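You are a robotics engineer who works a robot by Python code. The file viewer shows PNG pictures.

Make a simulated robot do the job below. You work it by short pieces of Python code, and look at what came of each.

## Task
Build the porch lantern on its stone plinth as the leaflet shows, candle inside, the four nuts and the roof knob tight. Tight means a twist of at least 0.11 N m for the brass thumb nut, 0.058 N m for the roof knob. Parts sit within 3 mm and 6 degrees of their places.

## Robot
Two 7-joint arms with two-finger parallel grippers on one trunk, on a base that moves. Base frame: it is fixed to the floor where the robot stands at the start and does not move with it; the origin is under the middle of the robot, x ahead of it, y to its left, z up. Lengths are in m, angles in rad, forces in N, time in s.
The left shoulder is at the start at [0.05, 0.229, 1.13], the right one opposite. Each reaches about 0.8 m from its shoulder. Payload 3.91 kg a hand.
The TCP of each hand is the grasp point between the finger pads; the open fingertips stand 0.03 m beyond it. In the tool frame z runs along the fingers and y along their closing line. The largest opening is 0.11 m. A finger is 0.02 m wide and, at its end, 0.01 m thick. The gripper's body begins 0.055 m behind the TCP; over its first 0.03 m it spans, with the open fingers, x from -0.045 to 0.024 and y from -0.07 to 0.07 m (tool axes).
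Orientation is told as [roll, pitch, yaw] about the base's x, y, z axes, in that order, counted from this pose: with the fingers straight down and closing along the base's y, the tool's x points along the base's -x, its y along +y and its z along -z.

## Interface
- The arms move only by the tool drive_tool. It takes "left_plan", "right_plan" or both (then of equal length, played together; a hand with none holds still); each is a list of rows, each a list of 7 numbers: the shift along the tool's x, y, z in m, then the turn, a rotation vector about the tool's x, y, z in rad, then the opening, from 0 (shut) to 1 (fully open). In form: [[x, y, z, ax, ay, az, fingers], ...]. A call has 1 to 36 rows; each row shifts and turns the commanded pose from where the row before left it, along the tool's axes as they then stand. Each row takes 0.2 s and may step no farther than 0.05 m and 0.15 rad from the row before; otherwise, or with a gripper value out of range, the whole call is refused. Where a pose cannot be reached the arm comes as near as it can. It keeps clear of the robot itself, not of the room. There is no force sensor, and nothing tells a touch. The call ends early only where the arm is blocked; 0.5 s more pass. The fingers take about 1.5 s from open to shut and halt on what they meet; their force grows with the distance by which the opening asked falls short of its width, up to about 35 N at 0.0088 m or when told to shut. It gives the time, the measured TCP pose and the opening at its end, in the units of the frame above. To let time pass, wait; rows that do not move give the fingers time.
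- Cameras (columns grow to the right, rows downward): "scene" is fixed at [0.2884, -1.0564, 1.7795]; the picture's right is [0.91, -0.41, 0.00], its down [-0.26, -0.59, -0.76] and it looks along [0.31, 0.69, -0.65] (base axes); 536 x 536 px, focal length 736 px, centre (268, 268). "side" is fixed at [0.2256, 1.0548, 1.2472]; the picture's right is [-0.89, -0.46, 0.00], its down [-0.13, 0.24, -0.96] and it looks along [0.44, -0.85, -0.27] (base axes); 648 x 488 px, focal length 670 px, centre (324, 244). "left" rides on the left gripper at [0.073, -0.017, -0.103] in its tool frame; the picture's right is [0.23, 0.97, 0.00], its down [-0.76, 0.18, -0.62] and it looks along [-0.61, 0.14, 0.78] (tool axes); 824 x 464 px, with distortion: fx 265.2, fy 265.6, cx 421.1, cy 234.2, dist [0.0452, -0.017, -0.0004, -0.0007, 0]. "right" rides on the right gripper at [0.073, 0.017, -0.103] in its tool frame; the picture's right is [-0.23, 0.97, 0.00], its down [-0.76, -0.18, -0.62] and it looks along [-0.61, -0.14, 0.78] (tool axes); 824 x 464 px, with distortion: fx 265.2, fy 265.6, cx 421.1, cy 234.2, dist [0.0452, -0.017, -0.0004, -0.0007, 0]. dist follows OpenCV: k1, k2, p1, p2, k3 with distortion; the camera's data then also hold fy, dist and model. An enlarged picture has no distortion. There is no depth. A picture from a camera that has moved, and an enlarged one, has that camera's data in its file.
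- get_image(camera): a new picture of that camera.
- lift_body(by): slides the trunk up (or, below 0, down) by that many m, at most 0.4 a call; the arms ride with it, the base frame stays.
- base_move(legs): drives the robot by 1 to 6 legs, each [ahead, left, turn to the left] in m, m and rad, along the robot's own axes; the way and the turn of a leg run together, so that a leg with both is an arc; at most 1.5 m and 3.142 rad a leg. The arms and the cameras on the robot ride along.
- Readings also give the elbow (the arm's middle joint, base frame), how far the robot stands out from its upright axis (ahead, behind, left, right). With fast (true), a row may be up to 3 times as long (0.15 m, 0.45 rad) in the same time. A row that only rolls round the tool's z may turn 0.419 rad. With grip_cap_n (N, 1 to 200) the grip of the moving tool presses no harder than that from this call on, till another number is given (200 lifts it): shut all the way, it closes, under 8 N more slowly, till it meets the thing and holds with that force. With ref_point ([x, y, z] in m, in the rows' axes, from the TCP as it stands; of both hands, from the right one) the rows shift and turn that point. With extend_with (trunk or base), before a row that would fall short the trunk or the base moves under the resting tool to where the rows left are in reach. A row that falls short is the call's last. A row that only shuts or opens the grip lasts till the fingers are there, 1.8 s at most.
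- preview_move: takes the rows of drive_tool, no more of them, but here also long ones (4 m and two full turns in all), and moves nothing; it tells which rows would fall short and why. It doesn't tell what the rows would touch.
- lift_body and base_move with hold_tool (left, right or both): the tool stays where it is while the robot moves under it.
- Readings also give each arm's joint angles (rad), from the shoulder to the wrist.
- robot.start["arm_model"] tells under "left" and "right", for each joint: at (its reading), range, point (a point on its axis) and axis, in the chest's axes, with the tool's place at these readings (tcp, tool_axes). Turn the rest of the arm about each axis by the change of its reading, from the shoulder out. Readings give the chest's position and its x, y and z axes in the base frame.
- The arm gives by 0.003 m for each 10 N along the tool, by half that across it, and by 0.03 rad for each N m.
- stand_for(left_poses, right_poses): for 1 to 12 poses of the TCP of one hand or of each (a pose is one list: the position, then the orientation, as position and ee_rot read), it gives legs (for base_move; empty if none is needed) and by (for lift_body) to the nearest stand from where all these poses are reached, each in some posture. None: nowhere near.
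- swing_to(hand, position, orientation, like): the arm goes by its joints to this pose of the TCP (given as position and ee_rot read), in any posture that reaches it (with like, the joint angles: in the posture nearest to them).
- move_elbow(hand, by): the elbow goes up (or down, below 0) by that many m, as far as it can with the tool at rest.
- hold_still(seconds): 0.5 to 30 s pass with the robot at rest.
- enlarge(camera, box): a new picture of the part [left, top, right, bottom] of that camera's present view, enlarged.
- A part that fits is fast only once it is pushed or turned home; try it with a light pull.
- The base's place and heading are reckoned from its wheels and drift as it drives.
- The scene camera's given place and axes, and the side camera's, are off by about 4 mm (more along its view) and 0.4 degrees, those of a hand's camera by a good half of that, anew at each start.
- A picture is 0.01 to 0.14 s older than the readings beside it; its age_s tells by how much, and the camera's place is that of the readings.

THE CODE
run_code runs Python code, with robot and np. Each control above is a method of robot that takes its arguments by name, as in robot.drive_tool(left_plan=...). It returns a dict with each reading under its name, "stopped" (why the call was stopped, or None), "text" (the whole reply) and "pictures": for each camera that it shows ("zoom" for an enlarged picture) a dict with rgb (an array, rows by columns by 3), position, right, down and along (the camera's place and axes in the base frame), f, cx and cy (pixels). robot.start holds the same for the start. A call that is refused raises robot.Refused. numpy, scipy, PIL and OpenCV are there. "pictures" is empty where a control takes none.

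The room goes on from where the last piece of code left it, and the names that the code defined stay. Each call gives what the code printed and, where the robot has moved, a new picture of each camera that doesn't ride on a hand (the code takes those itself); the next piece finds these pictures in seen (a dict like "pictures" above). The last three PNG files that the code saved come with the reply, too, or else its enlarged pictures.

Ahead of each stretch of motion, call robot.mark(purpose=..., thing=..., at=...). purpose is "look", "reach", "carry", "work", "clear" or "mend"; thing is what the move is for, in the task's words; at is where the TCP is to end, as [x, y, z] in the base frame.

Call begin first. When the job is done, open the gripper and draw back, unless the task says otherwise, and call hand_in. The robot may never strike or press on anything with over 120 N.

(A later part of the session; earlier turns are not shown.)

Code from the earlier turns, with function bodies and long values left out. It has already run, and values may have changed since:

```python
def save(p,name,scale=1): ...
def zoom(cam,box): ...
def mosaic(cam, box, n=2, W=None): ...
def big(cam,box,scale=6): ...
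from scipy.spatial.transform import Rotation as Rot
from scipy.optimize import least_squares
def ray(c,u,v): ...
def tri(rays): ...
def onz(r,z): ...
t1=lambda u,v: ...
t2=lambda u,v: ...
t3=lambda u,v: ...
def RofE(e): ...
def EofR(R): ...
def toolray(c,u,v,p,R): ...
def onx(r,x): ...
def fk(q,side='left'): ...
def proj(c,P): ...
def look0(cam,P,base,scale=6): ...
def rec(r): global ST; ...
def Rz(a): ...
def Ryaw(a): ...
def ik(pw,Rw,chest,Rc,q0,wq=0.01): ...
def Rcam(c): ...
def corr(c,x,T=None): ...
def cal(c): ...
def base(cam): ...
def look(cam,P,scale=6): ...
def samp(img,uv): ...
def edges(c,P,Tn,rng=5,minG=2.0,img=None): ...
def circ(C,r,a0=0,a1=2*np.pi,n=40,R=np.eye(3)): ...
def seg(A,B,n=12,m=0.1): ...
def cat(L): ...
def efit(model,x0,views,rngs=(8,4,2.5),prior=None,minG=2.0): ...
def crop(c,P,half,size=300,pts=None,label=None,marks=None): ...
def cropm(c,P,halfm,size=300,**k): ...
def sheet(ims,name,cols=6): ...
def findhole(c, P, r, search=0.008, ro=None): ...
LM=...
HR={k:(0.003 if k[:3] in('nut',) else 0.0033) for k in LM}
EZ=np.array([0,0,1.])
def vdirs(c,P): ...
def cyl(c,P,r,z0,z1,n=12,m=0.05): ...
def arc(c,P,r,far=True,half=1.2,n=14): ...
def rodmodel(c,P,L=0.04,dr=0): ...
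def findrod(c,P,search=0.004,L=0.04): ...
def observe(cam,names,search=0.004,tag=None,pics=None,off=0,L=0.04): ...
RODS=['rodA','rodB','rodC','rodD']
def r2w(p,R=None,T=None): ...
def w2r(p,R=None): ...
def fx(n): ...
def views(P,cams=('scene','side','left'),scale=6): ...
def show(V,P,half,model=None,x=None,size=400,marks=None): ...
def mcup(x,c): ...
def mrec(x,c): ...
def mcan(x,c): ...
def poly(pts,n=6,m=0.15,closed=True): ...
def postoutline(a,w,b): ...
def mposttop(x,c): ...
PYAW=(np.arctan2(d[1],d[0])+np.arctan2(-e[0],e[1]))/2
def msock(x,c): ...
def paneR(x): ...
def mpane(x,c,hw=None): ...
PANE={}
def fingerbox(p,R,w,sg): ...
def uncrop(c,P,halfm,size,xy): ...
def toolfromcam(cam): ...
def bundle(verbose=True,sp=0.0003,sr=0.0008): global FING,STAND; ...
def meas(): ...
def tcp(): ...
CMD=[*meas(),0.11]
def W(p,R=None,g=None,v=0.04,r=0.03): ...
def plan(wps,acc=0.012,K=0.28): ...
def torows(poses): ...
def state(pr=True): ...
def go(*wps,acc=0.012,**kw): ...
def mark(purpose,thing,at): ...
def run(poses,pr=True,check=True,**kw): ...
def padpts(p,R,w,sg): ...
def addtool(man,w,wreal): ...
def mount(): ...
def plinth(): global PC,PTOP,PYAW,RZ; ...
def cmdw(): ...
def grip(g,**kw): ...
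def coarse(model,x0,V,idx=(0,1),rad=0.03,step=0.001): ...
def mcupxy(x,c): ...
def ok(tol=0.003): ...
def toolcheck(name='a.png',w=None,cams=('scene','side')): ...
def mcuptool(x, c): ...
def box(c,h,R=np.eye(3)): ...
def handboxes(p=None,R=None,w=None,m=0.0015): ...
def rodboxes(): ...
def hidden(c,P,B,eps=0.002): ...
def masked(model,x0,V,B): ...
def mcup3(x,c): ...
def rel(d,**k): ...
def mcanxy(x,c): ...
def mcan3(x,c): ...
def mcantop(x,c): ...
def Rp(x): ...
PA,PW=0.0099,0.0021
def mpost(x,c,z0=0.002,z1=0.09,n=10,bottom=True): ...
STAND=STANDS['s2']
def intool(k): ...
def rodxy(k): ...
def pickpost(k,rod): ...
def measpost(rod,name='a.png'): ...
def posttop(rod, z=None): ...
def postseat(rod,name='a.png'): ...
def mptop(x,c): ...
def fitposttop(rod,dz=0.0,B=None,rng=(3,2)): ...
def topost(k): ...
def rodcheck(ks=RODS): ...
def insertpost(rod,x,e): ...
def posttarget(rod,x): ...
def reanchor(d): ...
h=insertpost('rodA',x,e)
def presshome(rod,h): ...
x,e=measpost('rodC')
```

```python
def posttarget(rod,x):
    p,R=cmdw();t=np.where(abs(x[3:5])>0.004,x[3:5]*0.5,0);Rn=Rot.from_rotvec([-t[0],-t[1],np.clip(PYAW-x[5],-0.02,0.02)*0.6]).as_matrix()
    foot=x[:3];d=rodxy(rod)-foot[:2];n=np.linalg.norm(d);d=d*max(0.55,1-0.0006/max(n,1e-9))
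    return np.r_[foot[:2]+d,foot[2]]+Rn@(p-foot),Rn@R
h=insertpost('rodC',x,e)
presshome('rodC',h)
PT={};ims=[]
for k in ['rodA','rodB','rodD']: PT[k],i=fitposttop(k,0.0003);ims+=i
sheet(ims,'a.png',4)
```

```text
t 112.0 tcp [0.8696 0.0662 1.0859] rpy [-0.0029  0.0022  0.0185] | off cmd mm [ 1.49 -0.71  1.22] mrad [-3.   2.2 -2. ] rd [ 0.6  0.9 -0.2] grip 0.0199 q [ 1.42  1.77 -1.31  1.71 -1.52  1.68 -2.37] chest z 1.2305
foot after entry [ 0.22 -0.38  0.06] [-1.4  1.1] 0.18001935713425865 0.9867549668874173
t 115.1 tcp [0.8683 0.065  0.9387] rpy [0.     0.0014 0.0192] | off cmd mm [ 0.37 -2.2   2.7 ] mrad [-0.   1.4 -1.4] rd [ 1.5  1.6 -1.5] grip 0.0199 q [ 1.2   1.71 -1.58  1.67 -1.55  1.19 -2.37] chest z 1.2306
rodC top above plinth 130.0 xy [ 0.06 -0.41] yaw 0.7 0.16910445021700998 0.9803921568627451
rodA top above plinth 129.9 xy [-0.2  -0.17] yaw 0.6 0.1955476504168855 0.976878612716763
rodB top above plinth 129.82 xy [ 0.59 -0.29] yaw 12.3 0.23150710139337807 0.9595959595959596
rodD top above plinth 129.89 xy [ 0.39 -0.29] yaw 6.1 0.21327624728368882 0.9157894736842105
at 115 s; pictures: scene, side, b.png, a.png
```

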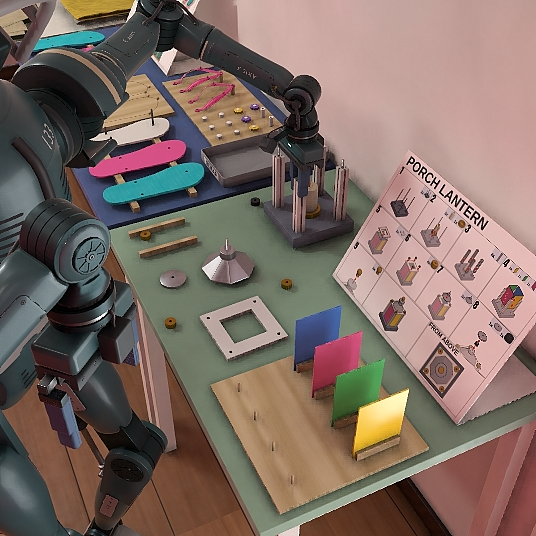

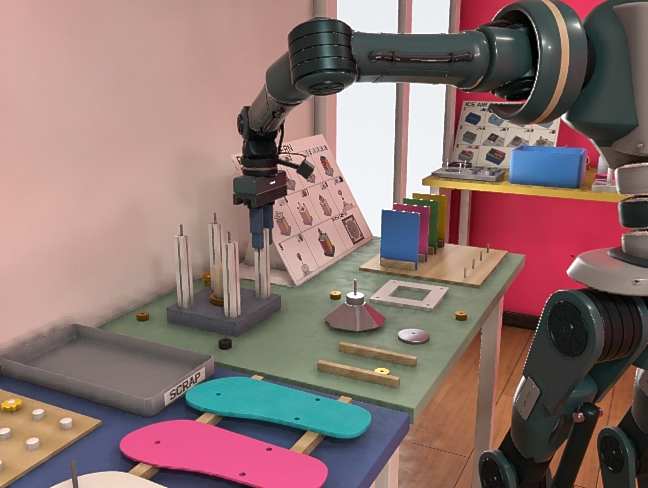

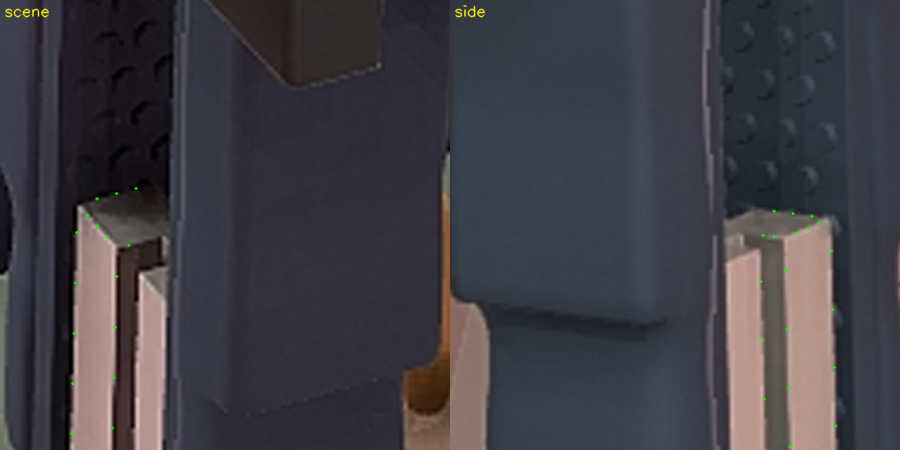

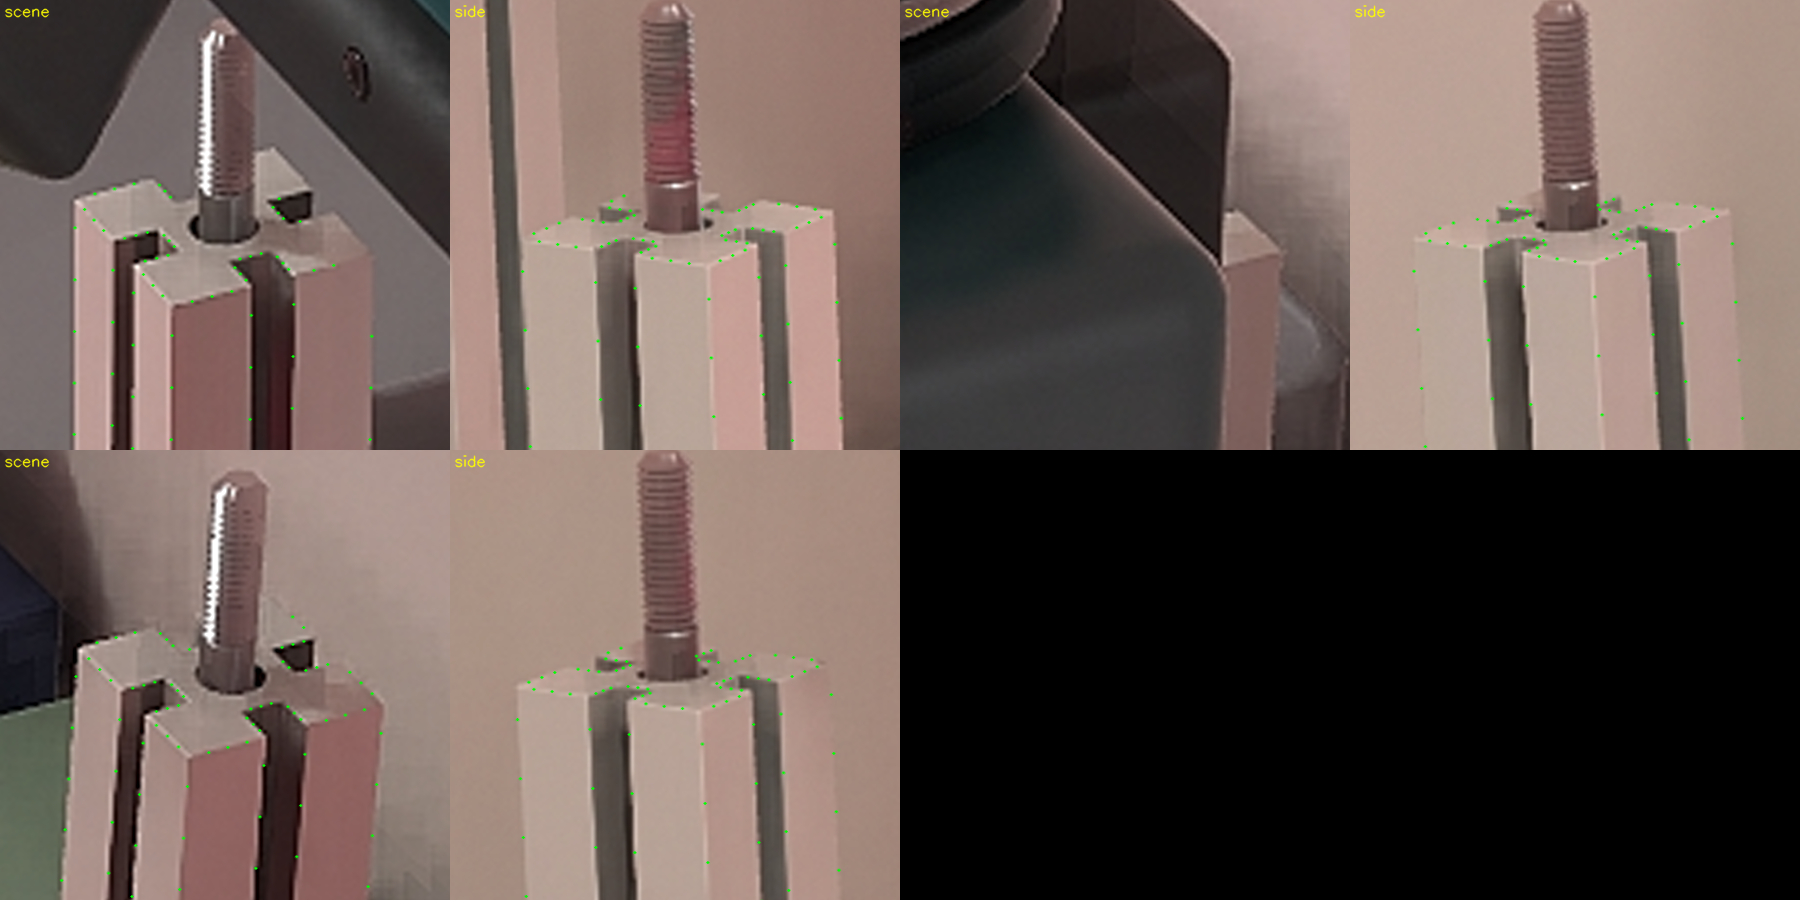

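```python
PH,PHW,PT2=0.1277,0.0434,0.00135
def mpane6(x,c,z0=0.003,z1=0.09,bottom=True,top=False,n=14):
    R=Rp(x);W_=x[6] if len(x)>6 else PHW;t=PT2;o=R.T@(c['position']-x[:3]);sy=np.sign(o[1])
    f=lambda a,b,z:x[:3]+R@np.array([a,b,z]);L=[]
    for sx in(-1,1):
        y=-sy*t if sx*o[0]>W_ else sy*t
        L.append(seg(f(sx*W_,y,z0),f(sx*W_,y,z1),n,0))
    if bottom: L.append(seg(f(-W_,sy*t,0),f(W_,sy*t,0),2*n,0.04))
    if top: L.append(seg(f(-W_,-sy*t,PH),f(W_,-sy*t,PH),2*n,0.04))
    return cat(L)
def panebox(x,m=0.001): return box(x[:3]+Rp(x)@[0,0,PH/2],[PHW+m,0.0015+m,PH/2+m],Rp(x))
RACK={}
for k in PANE:
    q=PANE[k];RACK[k]=np.r_[q[0]+0.0012,q[1]-0.0018+0.128*q[4],0.788,q[4],0,0.0205]
def fitrack(k,cams=('scene','side'),B=[]):
    x0=RACK[k];V=views(x0[:3]+EZ*0.075,cams,scale=5)
    m=masked(lambda x,c:mpane6(np.r_[x[:2],0.788,x[2],0,0.0205,x[3]],c,0.022,0.125,False,True),np.r_[x0[:2],x0[3],PHW],V,[panebox(RACK[j]) for j in RACK if j!=k]+B)
    y,med,fr=efit(m,np.r_[x0[:2],x0[3],PHW],V,rngs=(4,2.5,2),prior=[.003,.003,.01,.0003]);RACK[k]=np.r_[y[:2],0.788,y[2],0,0.0205];print(k,y,med,fr)
    return show(V,x0[:3]+EZ*0.07,0.075,m,y,400)
ims=[]
for k in RACK: ims+=fitrack(k)
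sheet(ims,'a.png',4)
def topane(k,prev,g=0.036):
    x=RACK[k];P=np.array([x[0],x[1]-x[3]*0.009,0.788+PH]);p0=cmdw()[0];mark('clear',prev,[p0[0],p0[1],1.01])
    grip(g)
    mark('reach',k+' pane',P)
    go(W([p0[0],p0[1],1.025],r=0.025),W([P[0]+0.02,P[1]+0.05,1.02],0.0205,g=0.034,r=0.05),W([P[0],P[1],P[2]+0.06],r=0.02),W([P[0],P[1],P[2]+0.036],v=0.02));ok(0.006)
reanchor([0.0008,-0.0004,0])
topane('blue','corner post')
ims=[]
for k in RODS: PT[k],i=fitposttop(k,0.0003,B=[]);ims+=i
save(base('left'),'c.png')
```

```text
blue [ 0.7355 -0.2754  0.0264  0.0435] 0.18082524037067052 0.8839285714285714
pink [ 0.7368 -0.3434  0.0251  0.0436] 0.18086247143955997 0.9405940594059405
green [ 0.7382 -0.4112  0.0267  0.0436] 0.29290335086005814 0.7864077669902912
yel [ 0.7399 -0.4786  0.0293  0.0435] 0.33414639570548854 0.8653846153846154
t 115.9 tcp [0.869  0.0662 0.9359] rpy [0.0005 0.0018 0.0182] | off cmd mm [ 0.28 -0.64 -0.13] mrad [ 0.5  1.8 -2.3] rd [0.2 1.2 1. ] grip 0.0355 q [ 1.2   1.71 -1.59  1.67 -1.56  1.18 -2.37] chest z 1.2304
t 119.5 tcp [ 0.736  -0.2735  0.9507] rpy [-0.0026  0.0024  0.0195] | off cmd mm [ 0.53  2.07 -1.  ] mrad [-2.6  2.4 -1. ] rd [-0.4 -0.8  0.7] grip 0.0347 q [ 1.31  0.89 -1.52  1.77 -1.76  1.45 -1.44] chest z 1.2328
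rodA top above plinth 129.88 xy [-0.2  -0.17] yaw 1.6 0.2257068157095628 0.9476744186046512
rodB top above plinth 129.91 xy [ 0.43 -0.09] yaw 12.1 0.1816830925708015 0.9611111111111111
rodC top above plinth 129.93 xy [-0.22 -0.16] yaw 1.6 0.3684226280527155 0.7741935483870968
rodD top above plinth 129.86 xy [ 0.4  -0.24] yaw 9.4 0.21431683672930588 0.9197860962566845
at 119 s; pictures: scene, side, a.png, c.png
```

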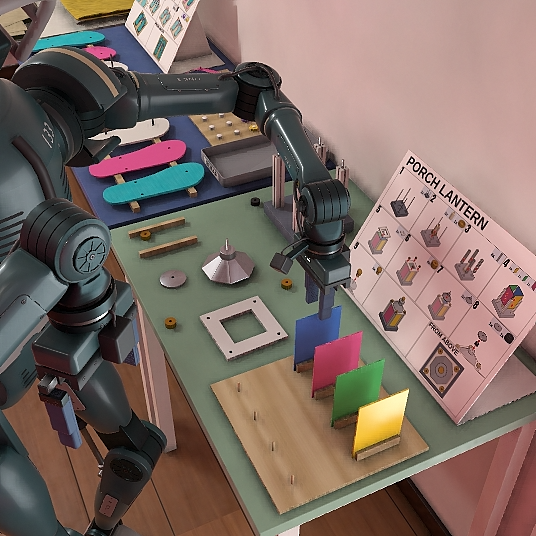

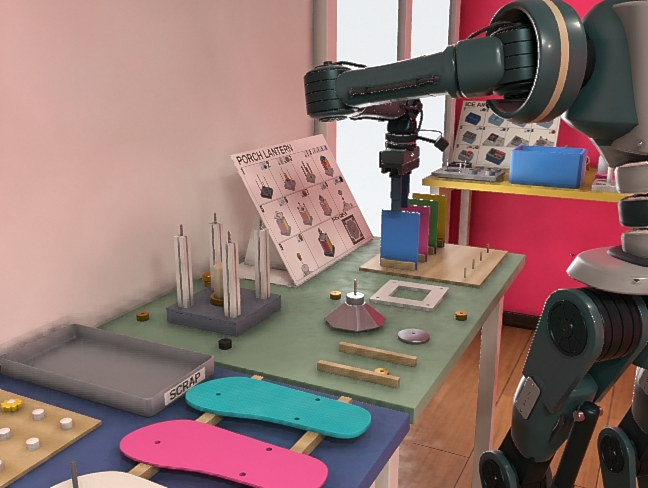

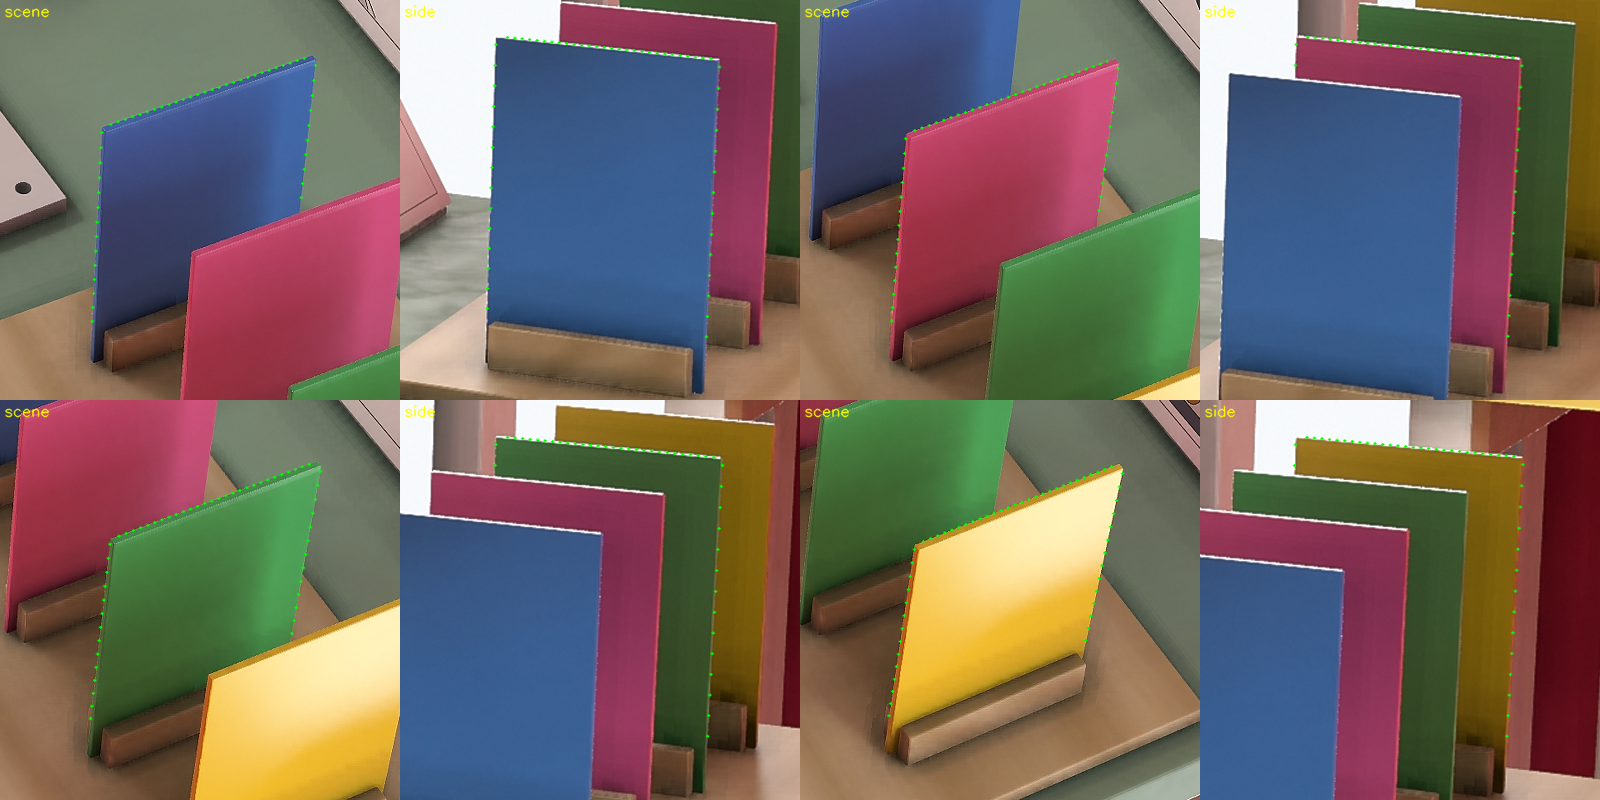

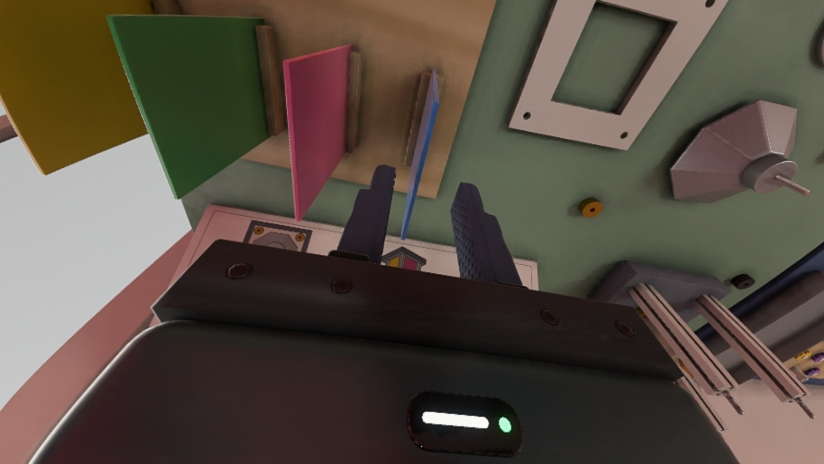

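```python
def truepos(names,pr=True):
    # true tool place from the hand camera's view of known holes (shift only)
    p,R=tcp();rays=[];d0=p-cmdw()[0]
    for k in names:
        z=look('left',LM[k]+d0*0.5)
        if z is None: continue
        c=cal(z);u,v=proj(cal(base('left')),LM[k])[0]
        if v<12 or u<12 or u>812 or hidden(c,LM[k][None],handboxes(m=0.004))[0]: continue
        C_,r,med,fr,pts=findhole(c,LM[k]+d0*[.5,.5,0],HR[k],0.004)
        if fr<0.9 or abs(r-HR[k])>0.0003: continue
        o,d=ray(c,*proj(c,C_)[0]);rays.append((k,o,d))
    if not rays: print('no landmarks');return cmdw()[0]
    f=lambda s:np.concatenate([np.cross(LM[k]-o-s,d)/0.0002 for k,o,d in rays]+[(s+d0*0.5)/0.001])
    s=least_squares(f,np.zeros(3),x_scale=1e-3).x
    if pr: print('true-cmd mm',((p+s-cmdw()[0])*1000).round(2),[r[0] for r in rays],np.abs(f(s)[:-3]).max().round(1))
    return p+s
HOLES=['fh1','fh2','fh3','fh4','nut3','nut2','disc','spacer']
SIDES={'blue':('rodD','rodB'),'pink':('rodC','rodA'),'green':('rodA','rodB'),'yel':('rodC','rodD')}
def slot(k):
    a,b=PT[SIDES[k][0]],PT[SIDES[k][1]];u=(b-a)[:3];u/=np.linalg.norm(u)
    sa=a[:3]+Rz(a[3]-PYAW)@u*0.008;sb=b[:3]-Rz(b[3]-PYAW)@u*0.008;d=sb-sa
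    return (sa+sb)/2,np.arctan2(d[1],d[0])
def pickpane(k):
    x=RACK[k];P=np.array([x[0],x[1]-x[3]*0.009,0.788+PH+0.002]);pt=truepos(HOLES)
    V=views(x[:3]+EZ*0.1,('left',),scale=2);m=masked(lambda y,c:mpane6(np.r_[x[:3]+[y[0],y[1],0],x[3:]],c,0.03,0.125,False,True),[0,0],V,handboxes())
    y,med,fr=efit(m,(tcp()[0]-pt)[:2],V,rngs=(8,4,2),prior=[.003,.003]);print('pane seen off by',((y-(tcp()[0]-pt)[:2])*1000).round(2),med,fr);assert np.linalg.norm(y-(tcp()[0]-pt)[:2])<0.003 and fr>0.5
    d=P-pt;d[:2]*=0.7;go(rel(d,v=0.02));ok(0.006)
    grip(0.0,grip_cap_n=25);assert 0.0003<ST['left_grip_width']<0.005
    pt=truepos(HOLES);pg=cmdw()[0];inh=pt-np.r_[x[:2],0.788];print('tool from pane foot',inh)
    S,yaw=slot(k);T=S+Rz(yaw)@[inh[0],0,0]+EZ*(inh[2]+0.004);T[:2]-=(pt-pg)[:2]*0.0
    mark('carry',k+' pane',T-EZ*0.134)
    go(W(pg+EZ*0.09,v=0.03,r=0.05),W([0.8,-0.08,T[2]+0.05],0.0205+(yaw-0.0205)*0.5,r=0.1),W(T+EZ*0.042,yaw,r=0.018),W(T,v=0.012))
    return inh
def postboxes(m=0.001): return [box(np.r_[rodxy(k),PTOP+0.065],[0.01+m,0.01+m,0.065+m],Rz(PYAW)) for k in RODS]
def measpane(k,B0=None,name='a.png',search=True):
    p,R=cmdw();S,yaw=slot(k)
    if B0 is None: B0=p-Rz(yaw)@[INH[0],0,0]-EZ*INH[2]
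    x0=np.r_[B0,0,0,yaw,0.0435];B=handboxes(p,R,m=0.003)+rodboxes()+postboxes()
    Vb=views(B0+EZ*0.015,('scene','side'));V=views(B0+EZ*0.08,('scene','side'),scale=5)
    def mm(x,c): return mpane6(x,c,z0=0.045,z1=0.122,bottom=False) if any(c is v for v in V) else mpane6(x,c,z1=0.04)
    m=masked(mm,x0,V+Vb,B)
    if search: x0=coarse(m,x0,Vb,rad=0.0035,step=0.0005);x0=coarse(m,x0,Vb,idx=(0,2),rad=0.002,step=0.0005);m=masked(mm,x0,V+Vb,B)
    x,med,fr=efit(m,x0,V+Vb,rngs=(4,2.5,2),prior=[1,1,1,.02,.02,.02,.0002])
    e=Rz(yaw).T@(x[:3]-S);dy=x[5]-yaw
    print('foot-slot mm (along,across,up)',(e*1000).round(2),'ends across',np.round([(e[1]-dy*0.043)*1000,(e[1]+dy*0.043)*1000],2),'tilt',(x[3:5]*1000).round(1),'yaw err',round(dy*1000,1),'hw',round(x[6]*1000,2),med,fr)
    mk=np.vstack([mposttop(np.r_[PT[r][:4],PA,PW,0.0054],None)[0] for r in SIDES[k]])
    ims=show(Vb,B0,0.06,m,x,600)
    for r in SIDES[k]:
        Q=PT[r][:3]*0.85+S*0.15;dd=(tcp()[0]-p)*0.5;z=look('left',Q+dd)
        if z is not None: ims.append(cropm(cal(z),Q+dd,0.02,600,label='left '+r))
    sheet(ims,name,2)
    return x,e
INH=pickpane('blue')
x,e=measpane('blue')
```

```text
true-cmd mm [-0.07  1.9  -0.15] ['fh3', 'nut3', 'spacer'] 1.9
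pane seen off by [-0.74  0.08] 0.21994772371837784 0.9827586206896551
t 120.6 tcp [ 0.7381 -0.2762  0.9181] rpy [-0.0043  0.0032  0.0178] | off cmd mm [2.56 0.74 0.27] mrad [-4.4  3.1 -2.7] rd [-1.8  1.1 -0.2] grip 0.0347 q [ 1.26  0.87 -1.55  1.72 -1.8   1.39 -1.45] chest z 1.2328
t 122.4 tcp [ 0.7379 -0.276   0.918 ] rpy [-0.0033  0.0031  0.0179] | off cmd mm [2.36 0.95 0.19] mrad [-3.3  3.1 -2.6] rd [-1.8  1.  -0.3] grip 0.0023 q [ 1.26  0.87 -1.55  1.72 -1.8   1.39 -1.45] chest z 1.2328
true-cmd mm [0.51 1.17 0.62] ['fh3', 'nut3', 'spacer'] 2.1
tool from pane foot [ 0.0006 -0.0004  0.1305]
t 127.9 tcp [0.9704 0.12   1.0723] rpy [-0.      0.004   1.5849] | off cmd mm [ 0.93  0.76 -0.99] mrad [-4.  -0.1 -1. ] rd [-1.5 -1.1  1.2] grip 0.0023 q [ 1.4   1.56 -1.28  1.13 -1.62  1.67 -1.18] chest z 1.2306
foot-slot mm (along,across,up) [-0.78  0.51  4.14] ends across [0.51 0.52] tilt [-1.2  0.5] yaw err 0.1 hw 43.38 0.08209495920189538 1.0
at 128 s; pictures: scene, side, a.png
```

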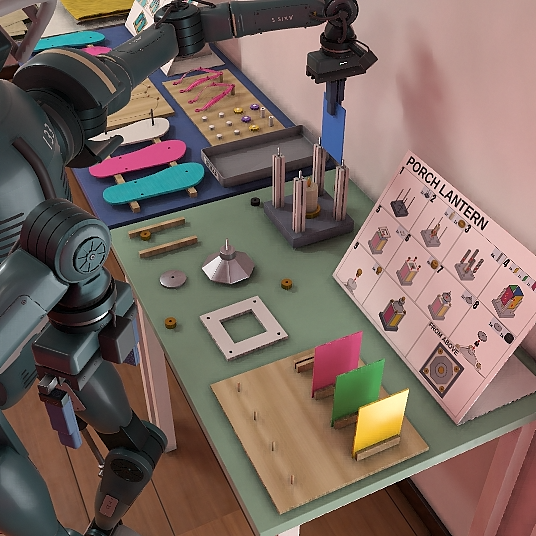

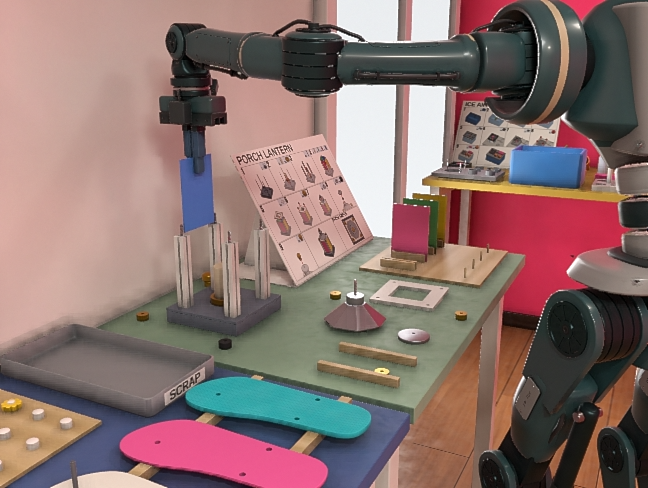

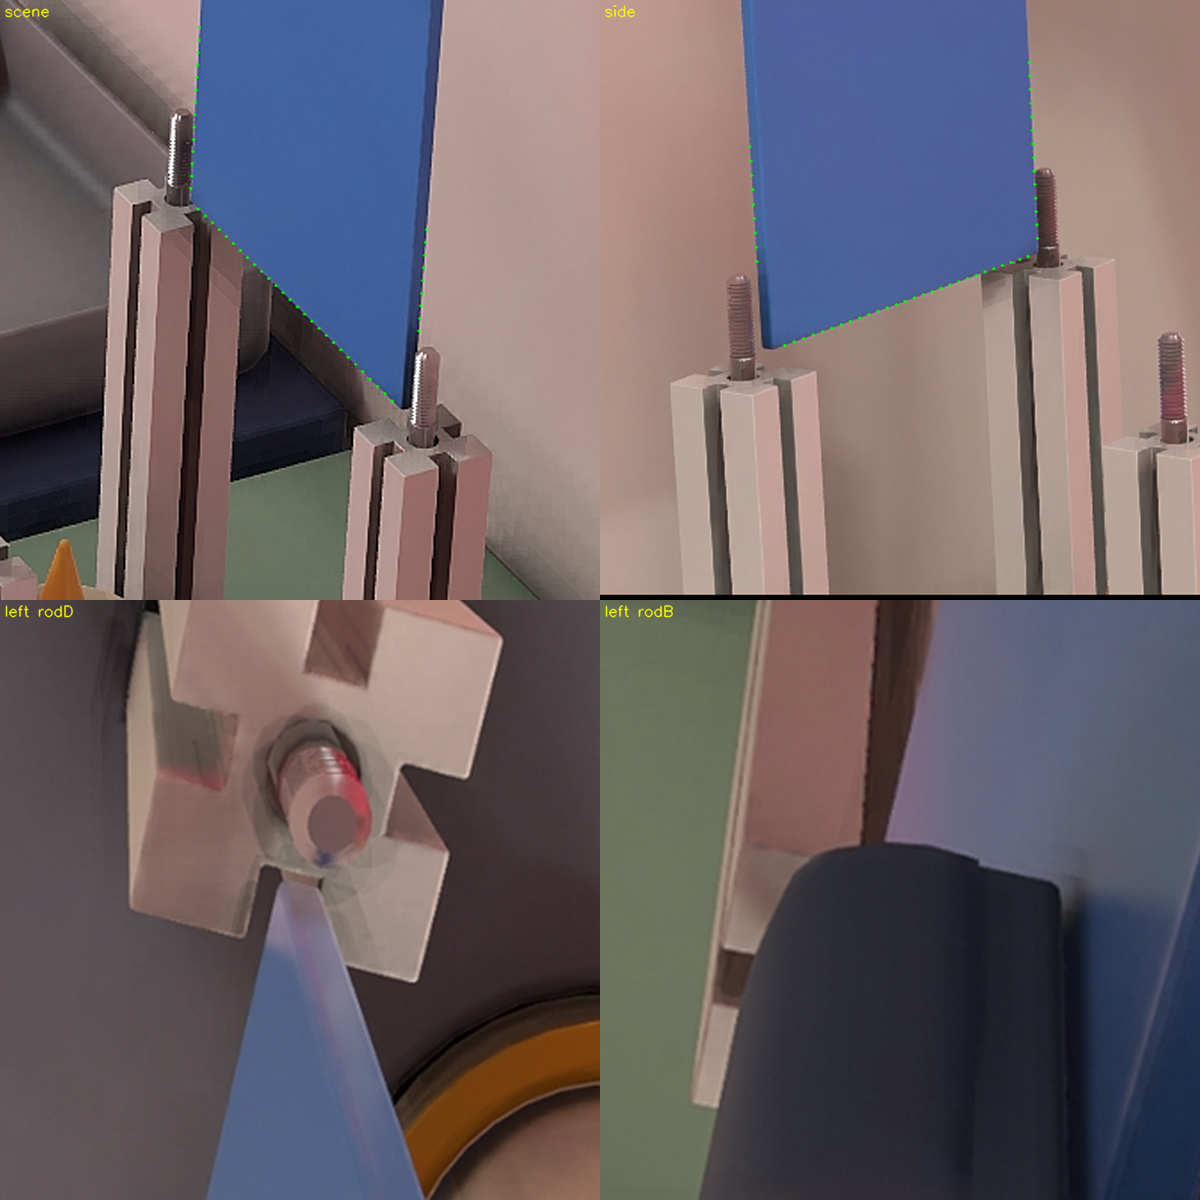

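```python
def panetarget(k,x,e,gain=0.6):
    p,R=cmdw();S,yaw=slot(k);t=np.where(abs(x[3:5])>0.005,x[3:5]*0.5,0);dy=yaw-x[5]
    Rn=Rot.from_rotvec([-t[0],-t[1],dy*0.6 if abs(dy)>0.003 else 0]).as_matrix()
    d=-e[:2].copy();d=np.array([v*max(gain,1-0.0005/max(abs(v),1e-9)) for v in d]);foot=x[:3]
    return foot+Rz(yaw)@np.r_[d,0]+Rn@(p-foot),Rn@R
def panegood(k,x,e):
    dy=x[5]-slot(k)[1];return abs(e[0])<0.0008 and abs(e[1])+abs(dy)*0.043<0.00045
def insertpane(k,x,e):
    S,yaw=slot(k)
    for it in range(4):
        if panegood(k,x,e): break
        top,Rn=panetarget(k,x,e);dz=max((e[2]-0.001)*0.6,0);go(W(top-EZ*dz,Rn,v=0.003),acc=0.003);x,e=measpane(k,S+EZ*(e[2]-dz))
    else: raise RuntimeError('not aligned')
    top,Rn=panetarget(k,x,e,0.3)
    go(W(top-EZ*(e[2]+0.004),Rn,v=0.003),acc=0.003)
    x,e=measpane(k,S-EZ*0.003)
    if e[2]>-0.0018: raise RuntimeError('not in the slots')
    p=cmdw()[0];D=x[2]-PTOP+0.0008
    go(W(p-EZ*(D-0.008),v=0.016,r=0.003),W(p-EZ*D,v=0.004),acc=0.006)
    return panetop(k)
def panetop(k,B=None,name='b.png'):
    S,yaw=slot(k);B=(handboxes(*cmdw(),m=0.002) if B is None else B)+postboxes(0.0)+rodboxes()
    mm=lambda y,c:mpane6(np.r_[S[:2],PTOP+y[0],0,0,yaw],c,0.05,0.06,False,True,n=25)
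    V=views(S,('scene','side'));m=masked(mm,[0],V,B)
    y,med,fr=efit(m,[0.001],V,rngs=(8,4,2));print(k,'foot above plinth mm',round(y[0]*1000,2),med,fr);sheet(show(V,S,0.06,m,y,500),name);return y[0]
h=insertpane('blue',x,e)
```

```text
t 128.6 tcp [0.9699 0.1213 1.0709] rpy [-0.0022  0.0041  1.5848] | off cmd mm [ 0.1   1.61 -0.45] mrad [-4.1 -2.2 -1.1] rd [ 1.2 -0.7 -0.3] grip 0.0023 q [ 1.4   1.56 -1.28  1.13 -1.62  1.67 -1.19] chest z 1.2305
foot-slot mm (along,across,up) [ 1.   -0.56  2.85] ends across [-0.57 -0.56] tilt [-0.4 -0.4] yaw err 0.1 hw 43.39 0.06584461579441693 0.9878048780487805
t 129.3 tcp [0.9693 0.1209 1.0709] rpy [0.0007 0.0033 1.5851] | off cmd mm [-0.11  1.8   0.67] mrad [-3.3  0.7 -0.8] rd [ 1.1 -1.6 -2.2] grip 0.0023 q [ 1.39  1.56 -1.28  1.13 -1.61  1.66 -1.19] chest z 1.2305
foot-slot mm (along,across,up) [ 0.05 -0.37  1.42] ends across [-0.36 -0.37] tilt [-0.5 -0.5] yaw err -0.1 hw 43.37 0.05631416951889838 0.9685534591194969
t 130.2 tcp [0.969  0.1204 1.0654] rpy [-0.0004  0.0046  1.5842] | off cmd mm [-0.33  1.31  0.58] mrad [-4.6 -0.5 -1.8] rd [ 2.  -0.1 -1. ] grip 0.0023 q [ 1.38  1.56 -1.29  1.13 -1.61  1.65 -1.18] chest z 1.2306
foot-slot mm (along,across,up) [ 0.77  0.36 -3.09] ends across [0.31 0.41] tilt [ 0.2 -0.5] yaw err 1.1 hw 43.38 0.09435207241635837 0.9933333333333333
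t 133.0 tcp [0.9695 0.1216 0.9398] rpy [0.0005 0.0035 1.5847] | off cmd mm [0.16 2.48 2.56] mrad [-3.5  0.4 -1.2] rd [-0.4 -1.5 -1.3] grip 0.0023 q [ 1.12  1.5  -1.46  1.07 -1.43  1.27 -1.22] chest z 1.2305
blue foot above plinth mm -0.37 1.19424743075558 0.46875
at 133 s; pictures: scene, side, a.png, b.png
```

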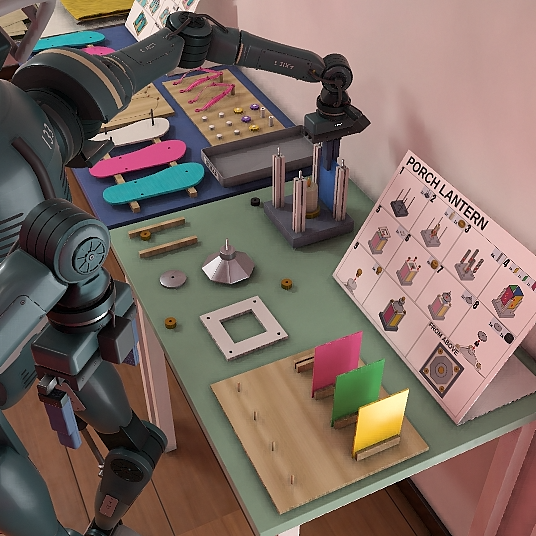

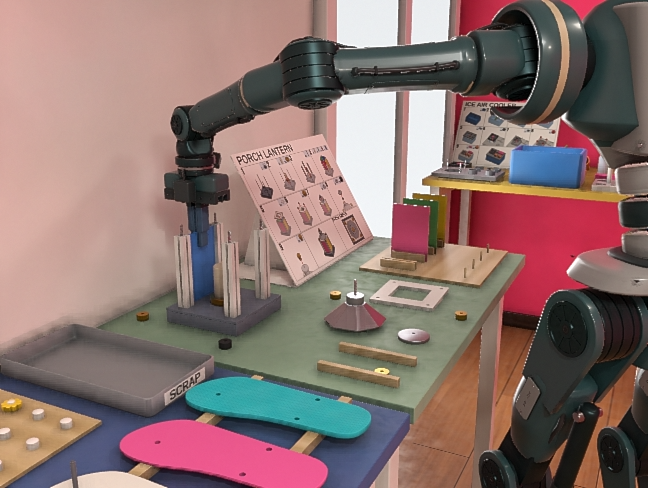

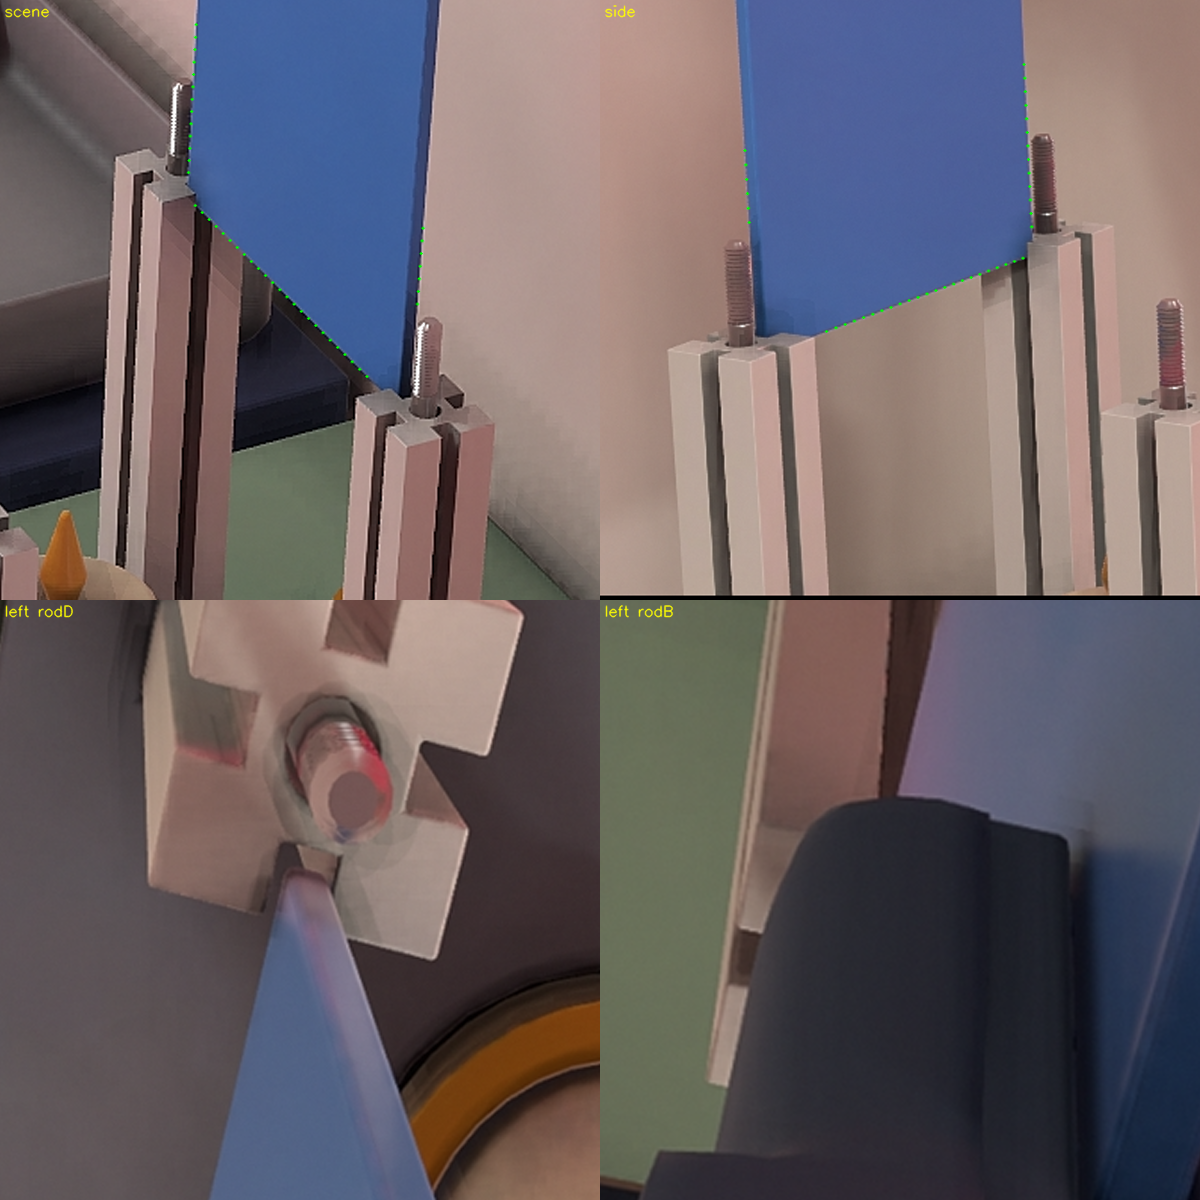

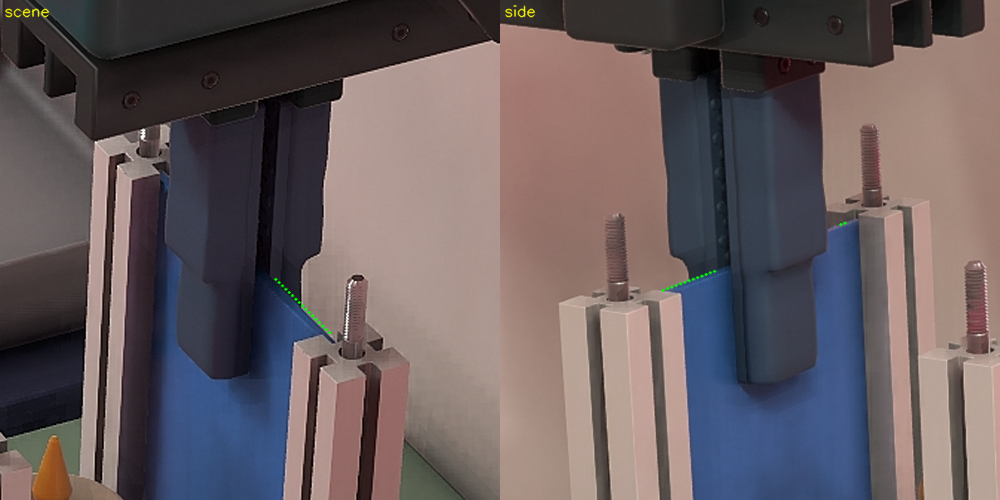

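```python
def panetarget(k,x,e,gain=0.4):
    p,R=cmdw();S,yaw=slot(k);t=np.where(abs(x[3:5])>0.005,x[3:5]*0.5,0);dy=yaw-x[5]
    Rn=Rot.from_rotvec([-t[0],-t[1],dy*0.6 if abs(dy)>0.003 else 0]).as_matrix()
    d=-e[:2].copy();d=np.array([v*max(gain,1-0.0006/max(abs(v),1e-9)) for v in d]);foot=x[:3]
    return foot+Rz(yaw)@np.r_[d,0]+Rn@(p-foot),Rn@R
def refitposts():
    for k in RODS:
        x,i=fitposttop(k,0.0003,B=[]);
        if np.linalg.norm(x[:2]-rodxy(k))<0.0011 and abs(x[2]-PTOP-0.1299)<0.0004: PT[k]=x
def topane(k,prev,g=0.022):
    x=RACK[k];P=np.array([x[0],x[1]-x[3]*0.009,0.788+PH]);p0=cmdw()[0];mark('clear',prev,[p0[0],p0[1],1.01])
    grip(g)
    mark('reach',k+' pane',P)
    go(W([p0[0],p0[1],1.03],r=0.025),W([P[0]+0.02,P[1]+0.05,1.02],0.0205,g=0.034,r=0.05),W([P[0],P[1],P[2]+0.06],r=0.02),W([P[0],P[1],P[2]+0.036],v=0.02));ok(0.006)
reanchor([0,0.0006,0])
del RACK['blue']
topane('pink','blue pane')
refitposts();panetop('blue',B=[])
INH=pickpane('pink')
x,e=measpane('pink')
```

```text
t 133.6 tcp [0.9693 0.1207 0.9355] rpy [0.0014 0.0049 1.5856] | off cmd mm [-0.01  1.02 -1.73] mrad [-4.9  1.4 -0.4] rd [-1.3 -0.7  1.2] grip 0.0223 q [ 1.12  1.5  -1.46  1.07 -1.43  1.26 -1.22] chest z 1.2303
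t 138.7 tcp [ 0.7369 -0.3452  0.9518] rpy [0.0054 0.0001 0.023 ] | off cmd mm [ 0.08 -1.6   0.12] mrad [5.4 0.2 2.5] rd [-1.   1.2 -0.4] grip 0.0343 q [ 1.29  0.66 -1.44  1.53 -1.79  1.52 -1.46] chest z 1.2303
rodA top above plinth 129.88 xy [-0.22 -0.17] yaw 1.3 0.2226964566347472 0.868421052631579
rodB top above plinth 129.89 xy [-0.   -0.14] yaw -9.6 0.25595920010596285 0.8924050632911392
rodC top above plinth 129.85 xy [-0.08 -0.37] yaw 2.1 0.27633294188701607 0.8904109589041096
rodD top above plinth 129.83 xy [-0.02 -0.1 ] yaw 25.1 0.1797136298001326 0.9502762430939227
blue foot above plinth mm -0.21 0.27457486046089674 0.989247311827957
true-cmd mm [-0.37  0.05  1.2 ] ['fh3', 'nut3', 'spacer'] 1.0
pane seen off by [-0.51 -0.06] 0.07726685116212957 0.9827586206896551
t 139.9 tcp [ 0.7372 -0.3434  0.9166] rpy [ 0.0049 -0.0006  0.0242] | off cmd mm [0.12 0.26 0.06] mrad [ 4.9 -0.5  3.7] rd [ 1.2  1.4 -0.2] grip 0.0343 q [ 1.24  0.65 -1.47  1.48 -1.83  1.46 -1.48] chest z 1.2303
t 141.9 tcp [ 0.7388 -0.3446  0.9157] rpy [-0.0029  0.0046  0.0211] | off cmd mm [ 1.66 -0.94 -0.75] mrad [-2.9  4.5  0.6] rd [-0.5  2.5  0.7] grip 0.0023 q [ 1.23  0.65 -1.46  1.49 -1.83  1.45 -1.48] chest z 1.2303
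numpy/_core/fromnumeric.py:3860: RuntimeWarning: Mean of empty slice.
  return _methods._mean(a, axis=axis, dtype=dtype,
numpy/_core/_methods.py:144: RuntimeWarning: invalid value encountered in scalar divide
  ret = ret.dtype.type(ret / rcount)
true-cmd mm [ 2.47  6.25 -2.8 ] ['nut3', 'nut2', 'spacer'] 5.6
tool from pane foot [0.0027 0.006  0.1257]
t 147.4 tcp [0.8691 0.1213 1.0687] rpy [ 0.0004 -0.0034  1.5838] | off cmd mm [0.12 1.75 0.25] mrad [ 3.4  0.5 -5.7] rd [ 0.5 -1.6 -1. ] grip 0.0023 q [ 1.43  1.87 -1.39  1.68 -1.52  1.61 -0.95] chest z 1.2313
foot-slot mm (along,across,up) [-1.56  3.01  4.66] ends across [3.36 2.67] tilt [1.4 2.9] yaw err -8.1 hw 43.79 0.15132120023997153 0.9183673469387755
at 147 s; pictures: scene, side, b.png, a.png
```

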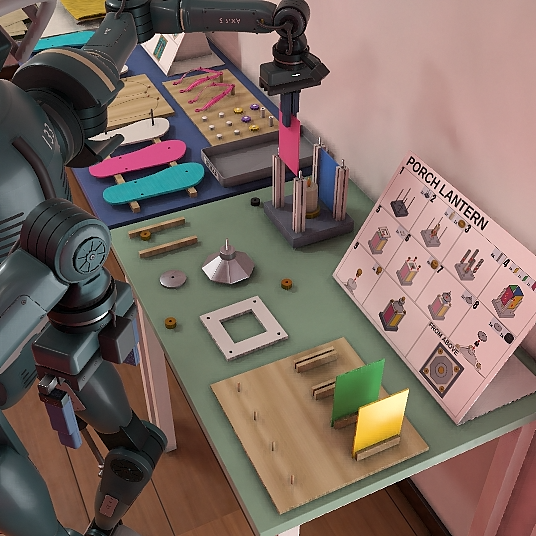

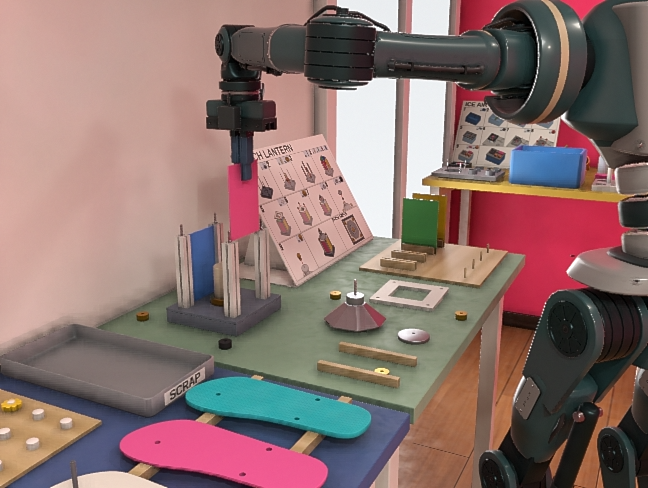

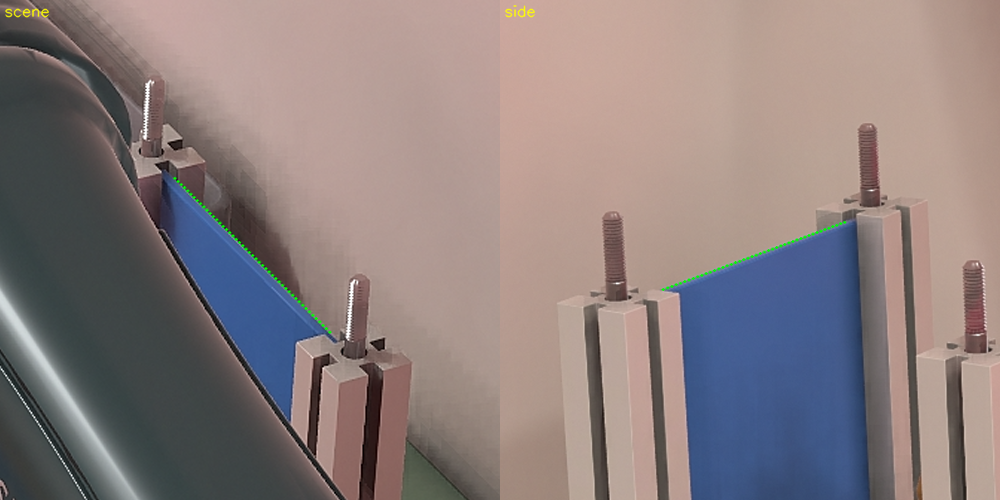

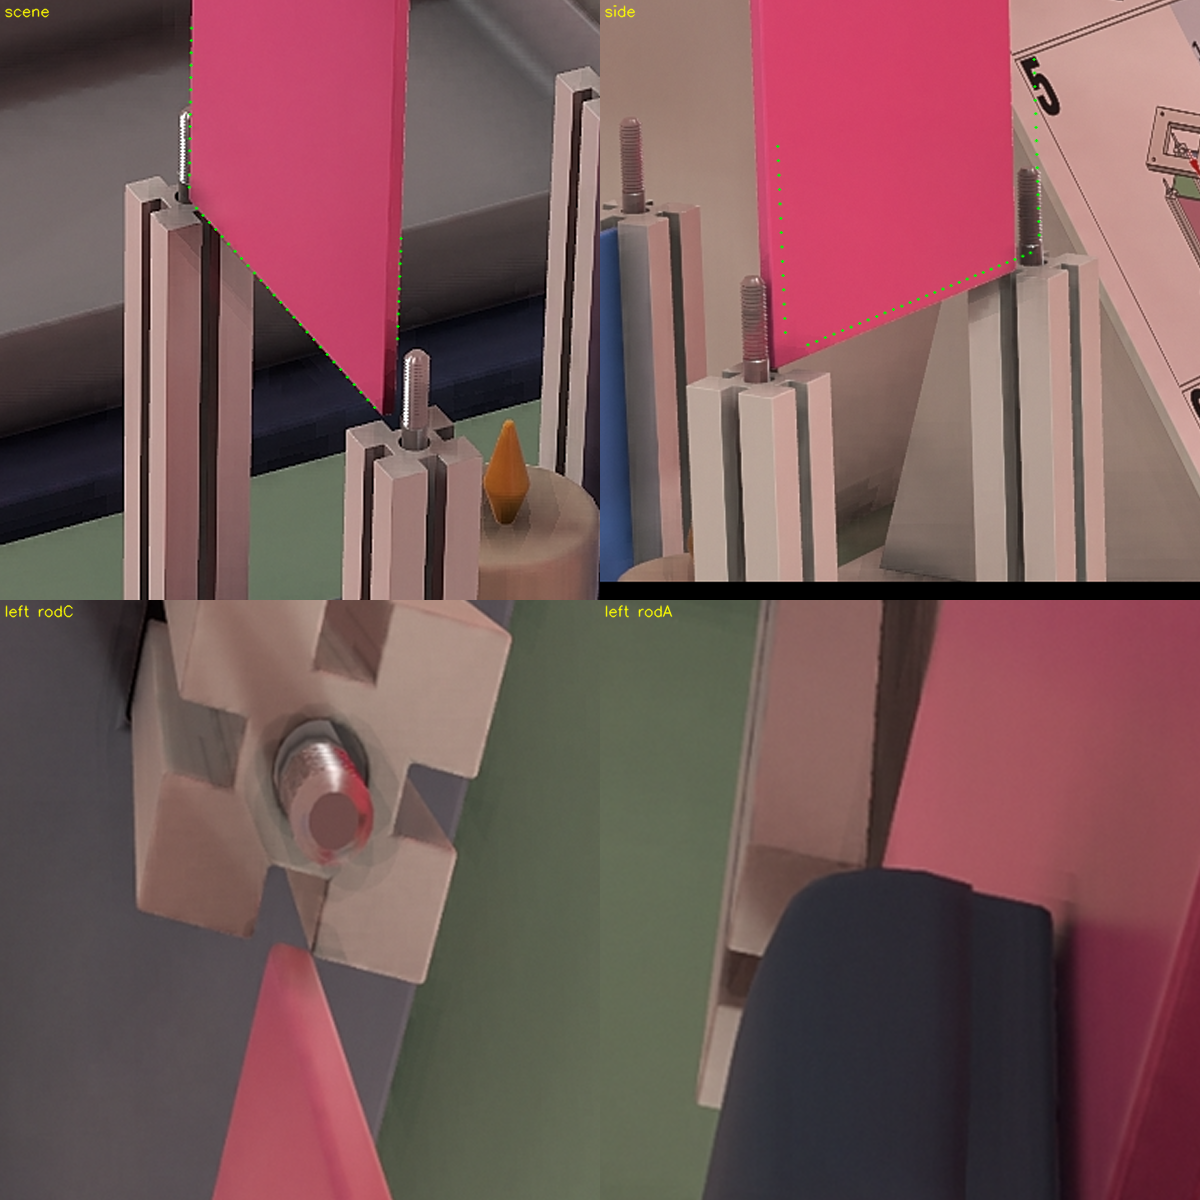

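```python
S,yaw=slot('pink')
x,e=measpane('pink',S+Rz(yaw)@[0.0037,0.0003,0.001])
print(cmdw()[0]-x[:3])
```

```text
foot-slot mm (along,across,up) [3.3  0.55 1.28] ends across [0.66 0.44] tilt [7.2 1.3] yaw err -2.5 hw 43.47 0.14464621010553158 0.9939393939393939
[ 0.0006 -0.0006  0.1284]
at 147 s; pictures: a.png
```

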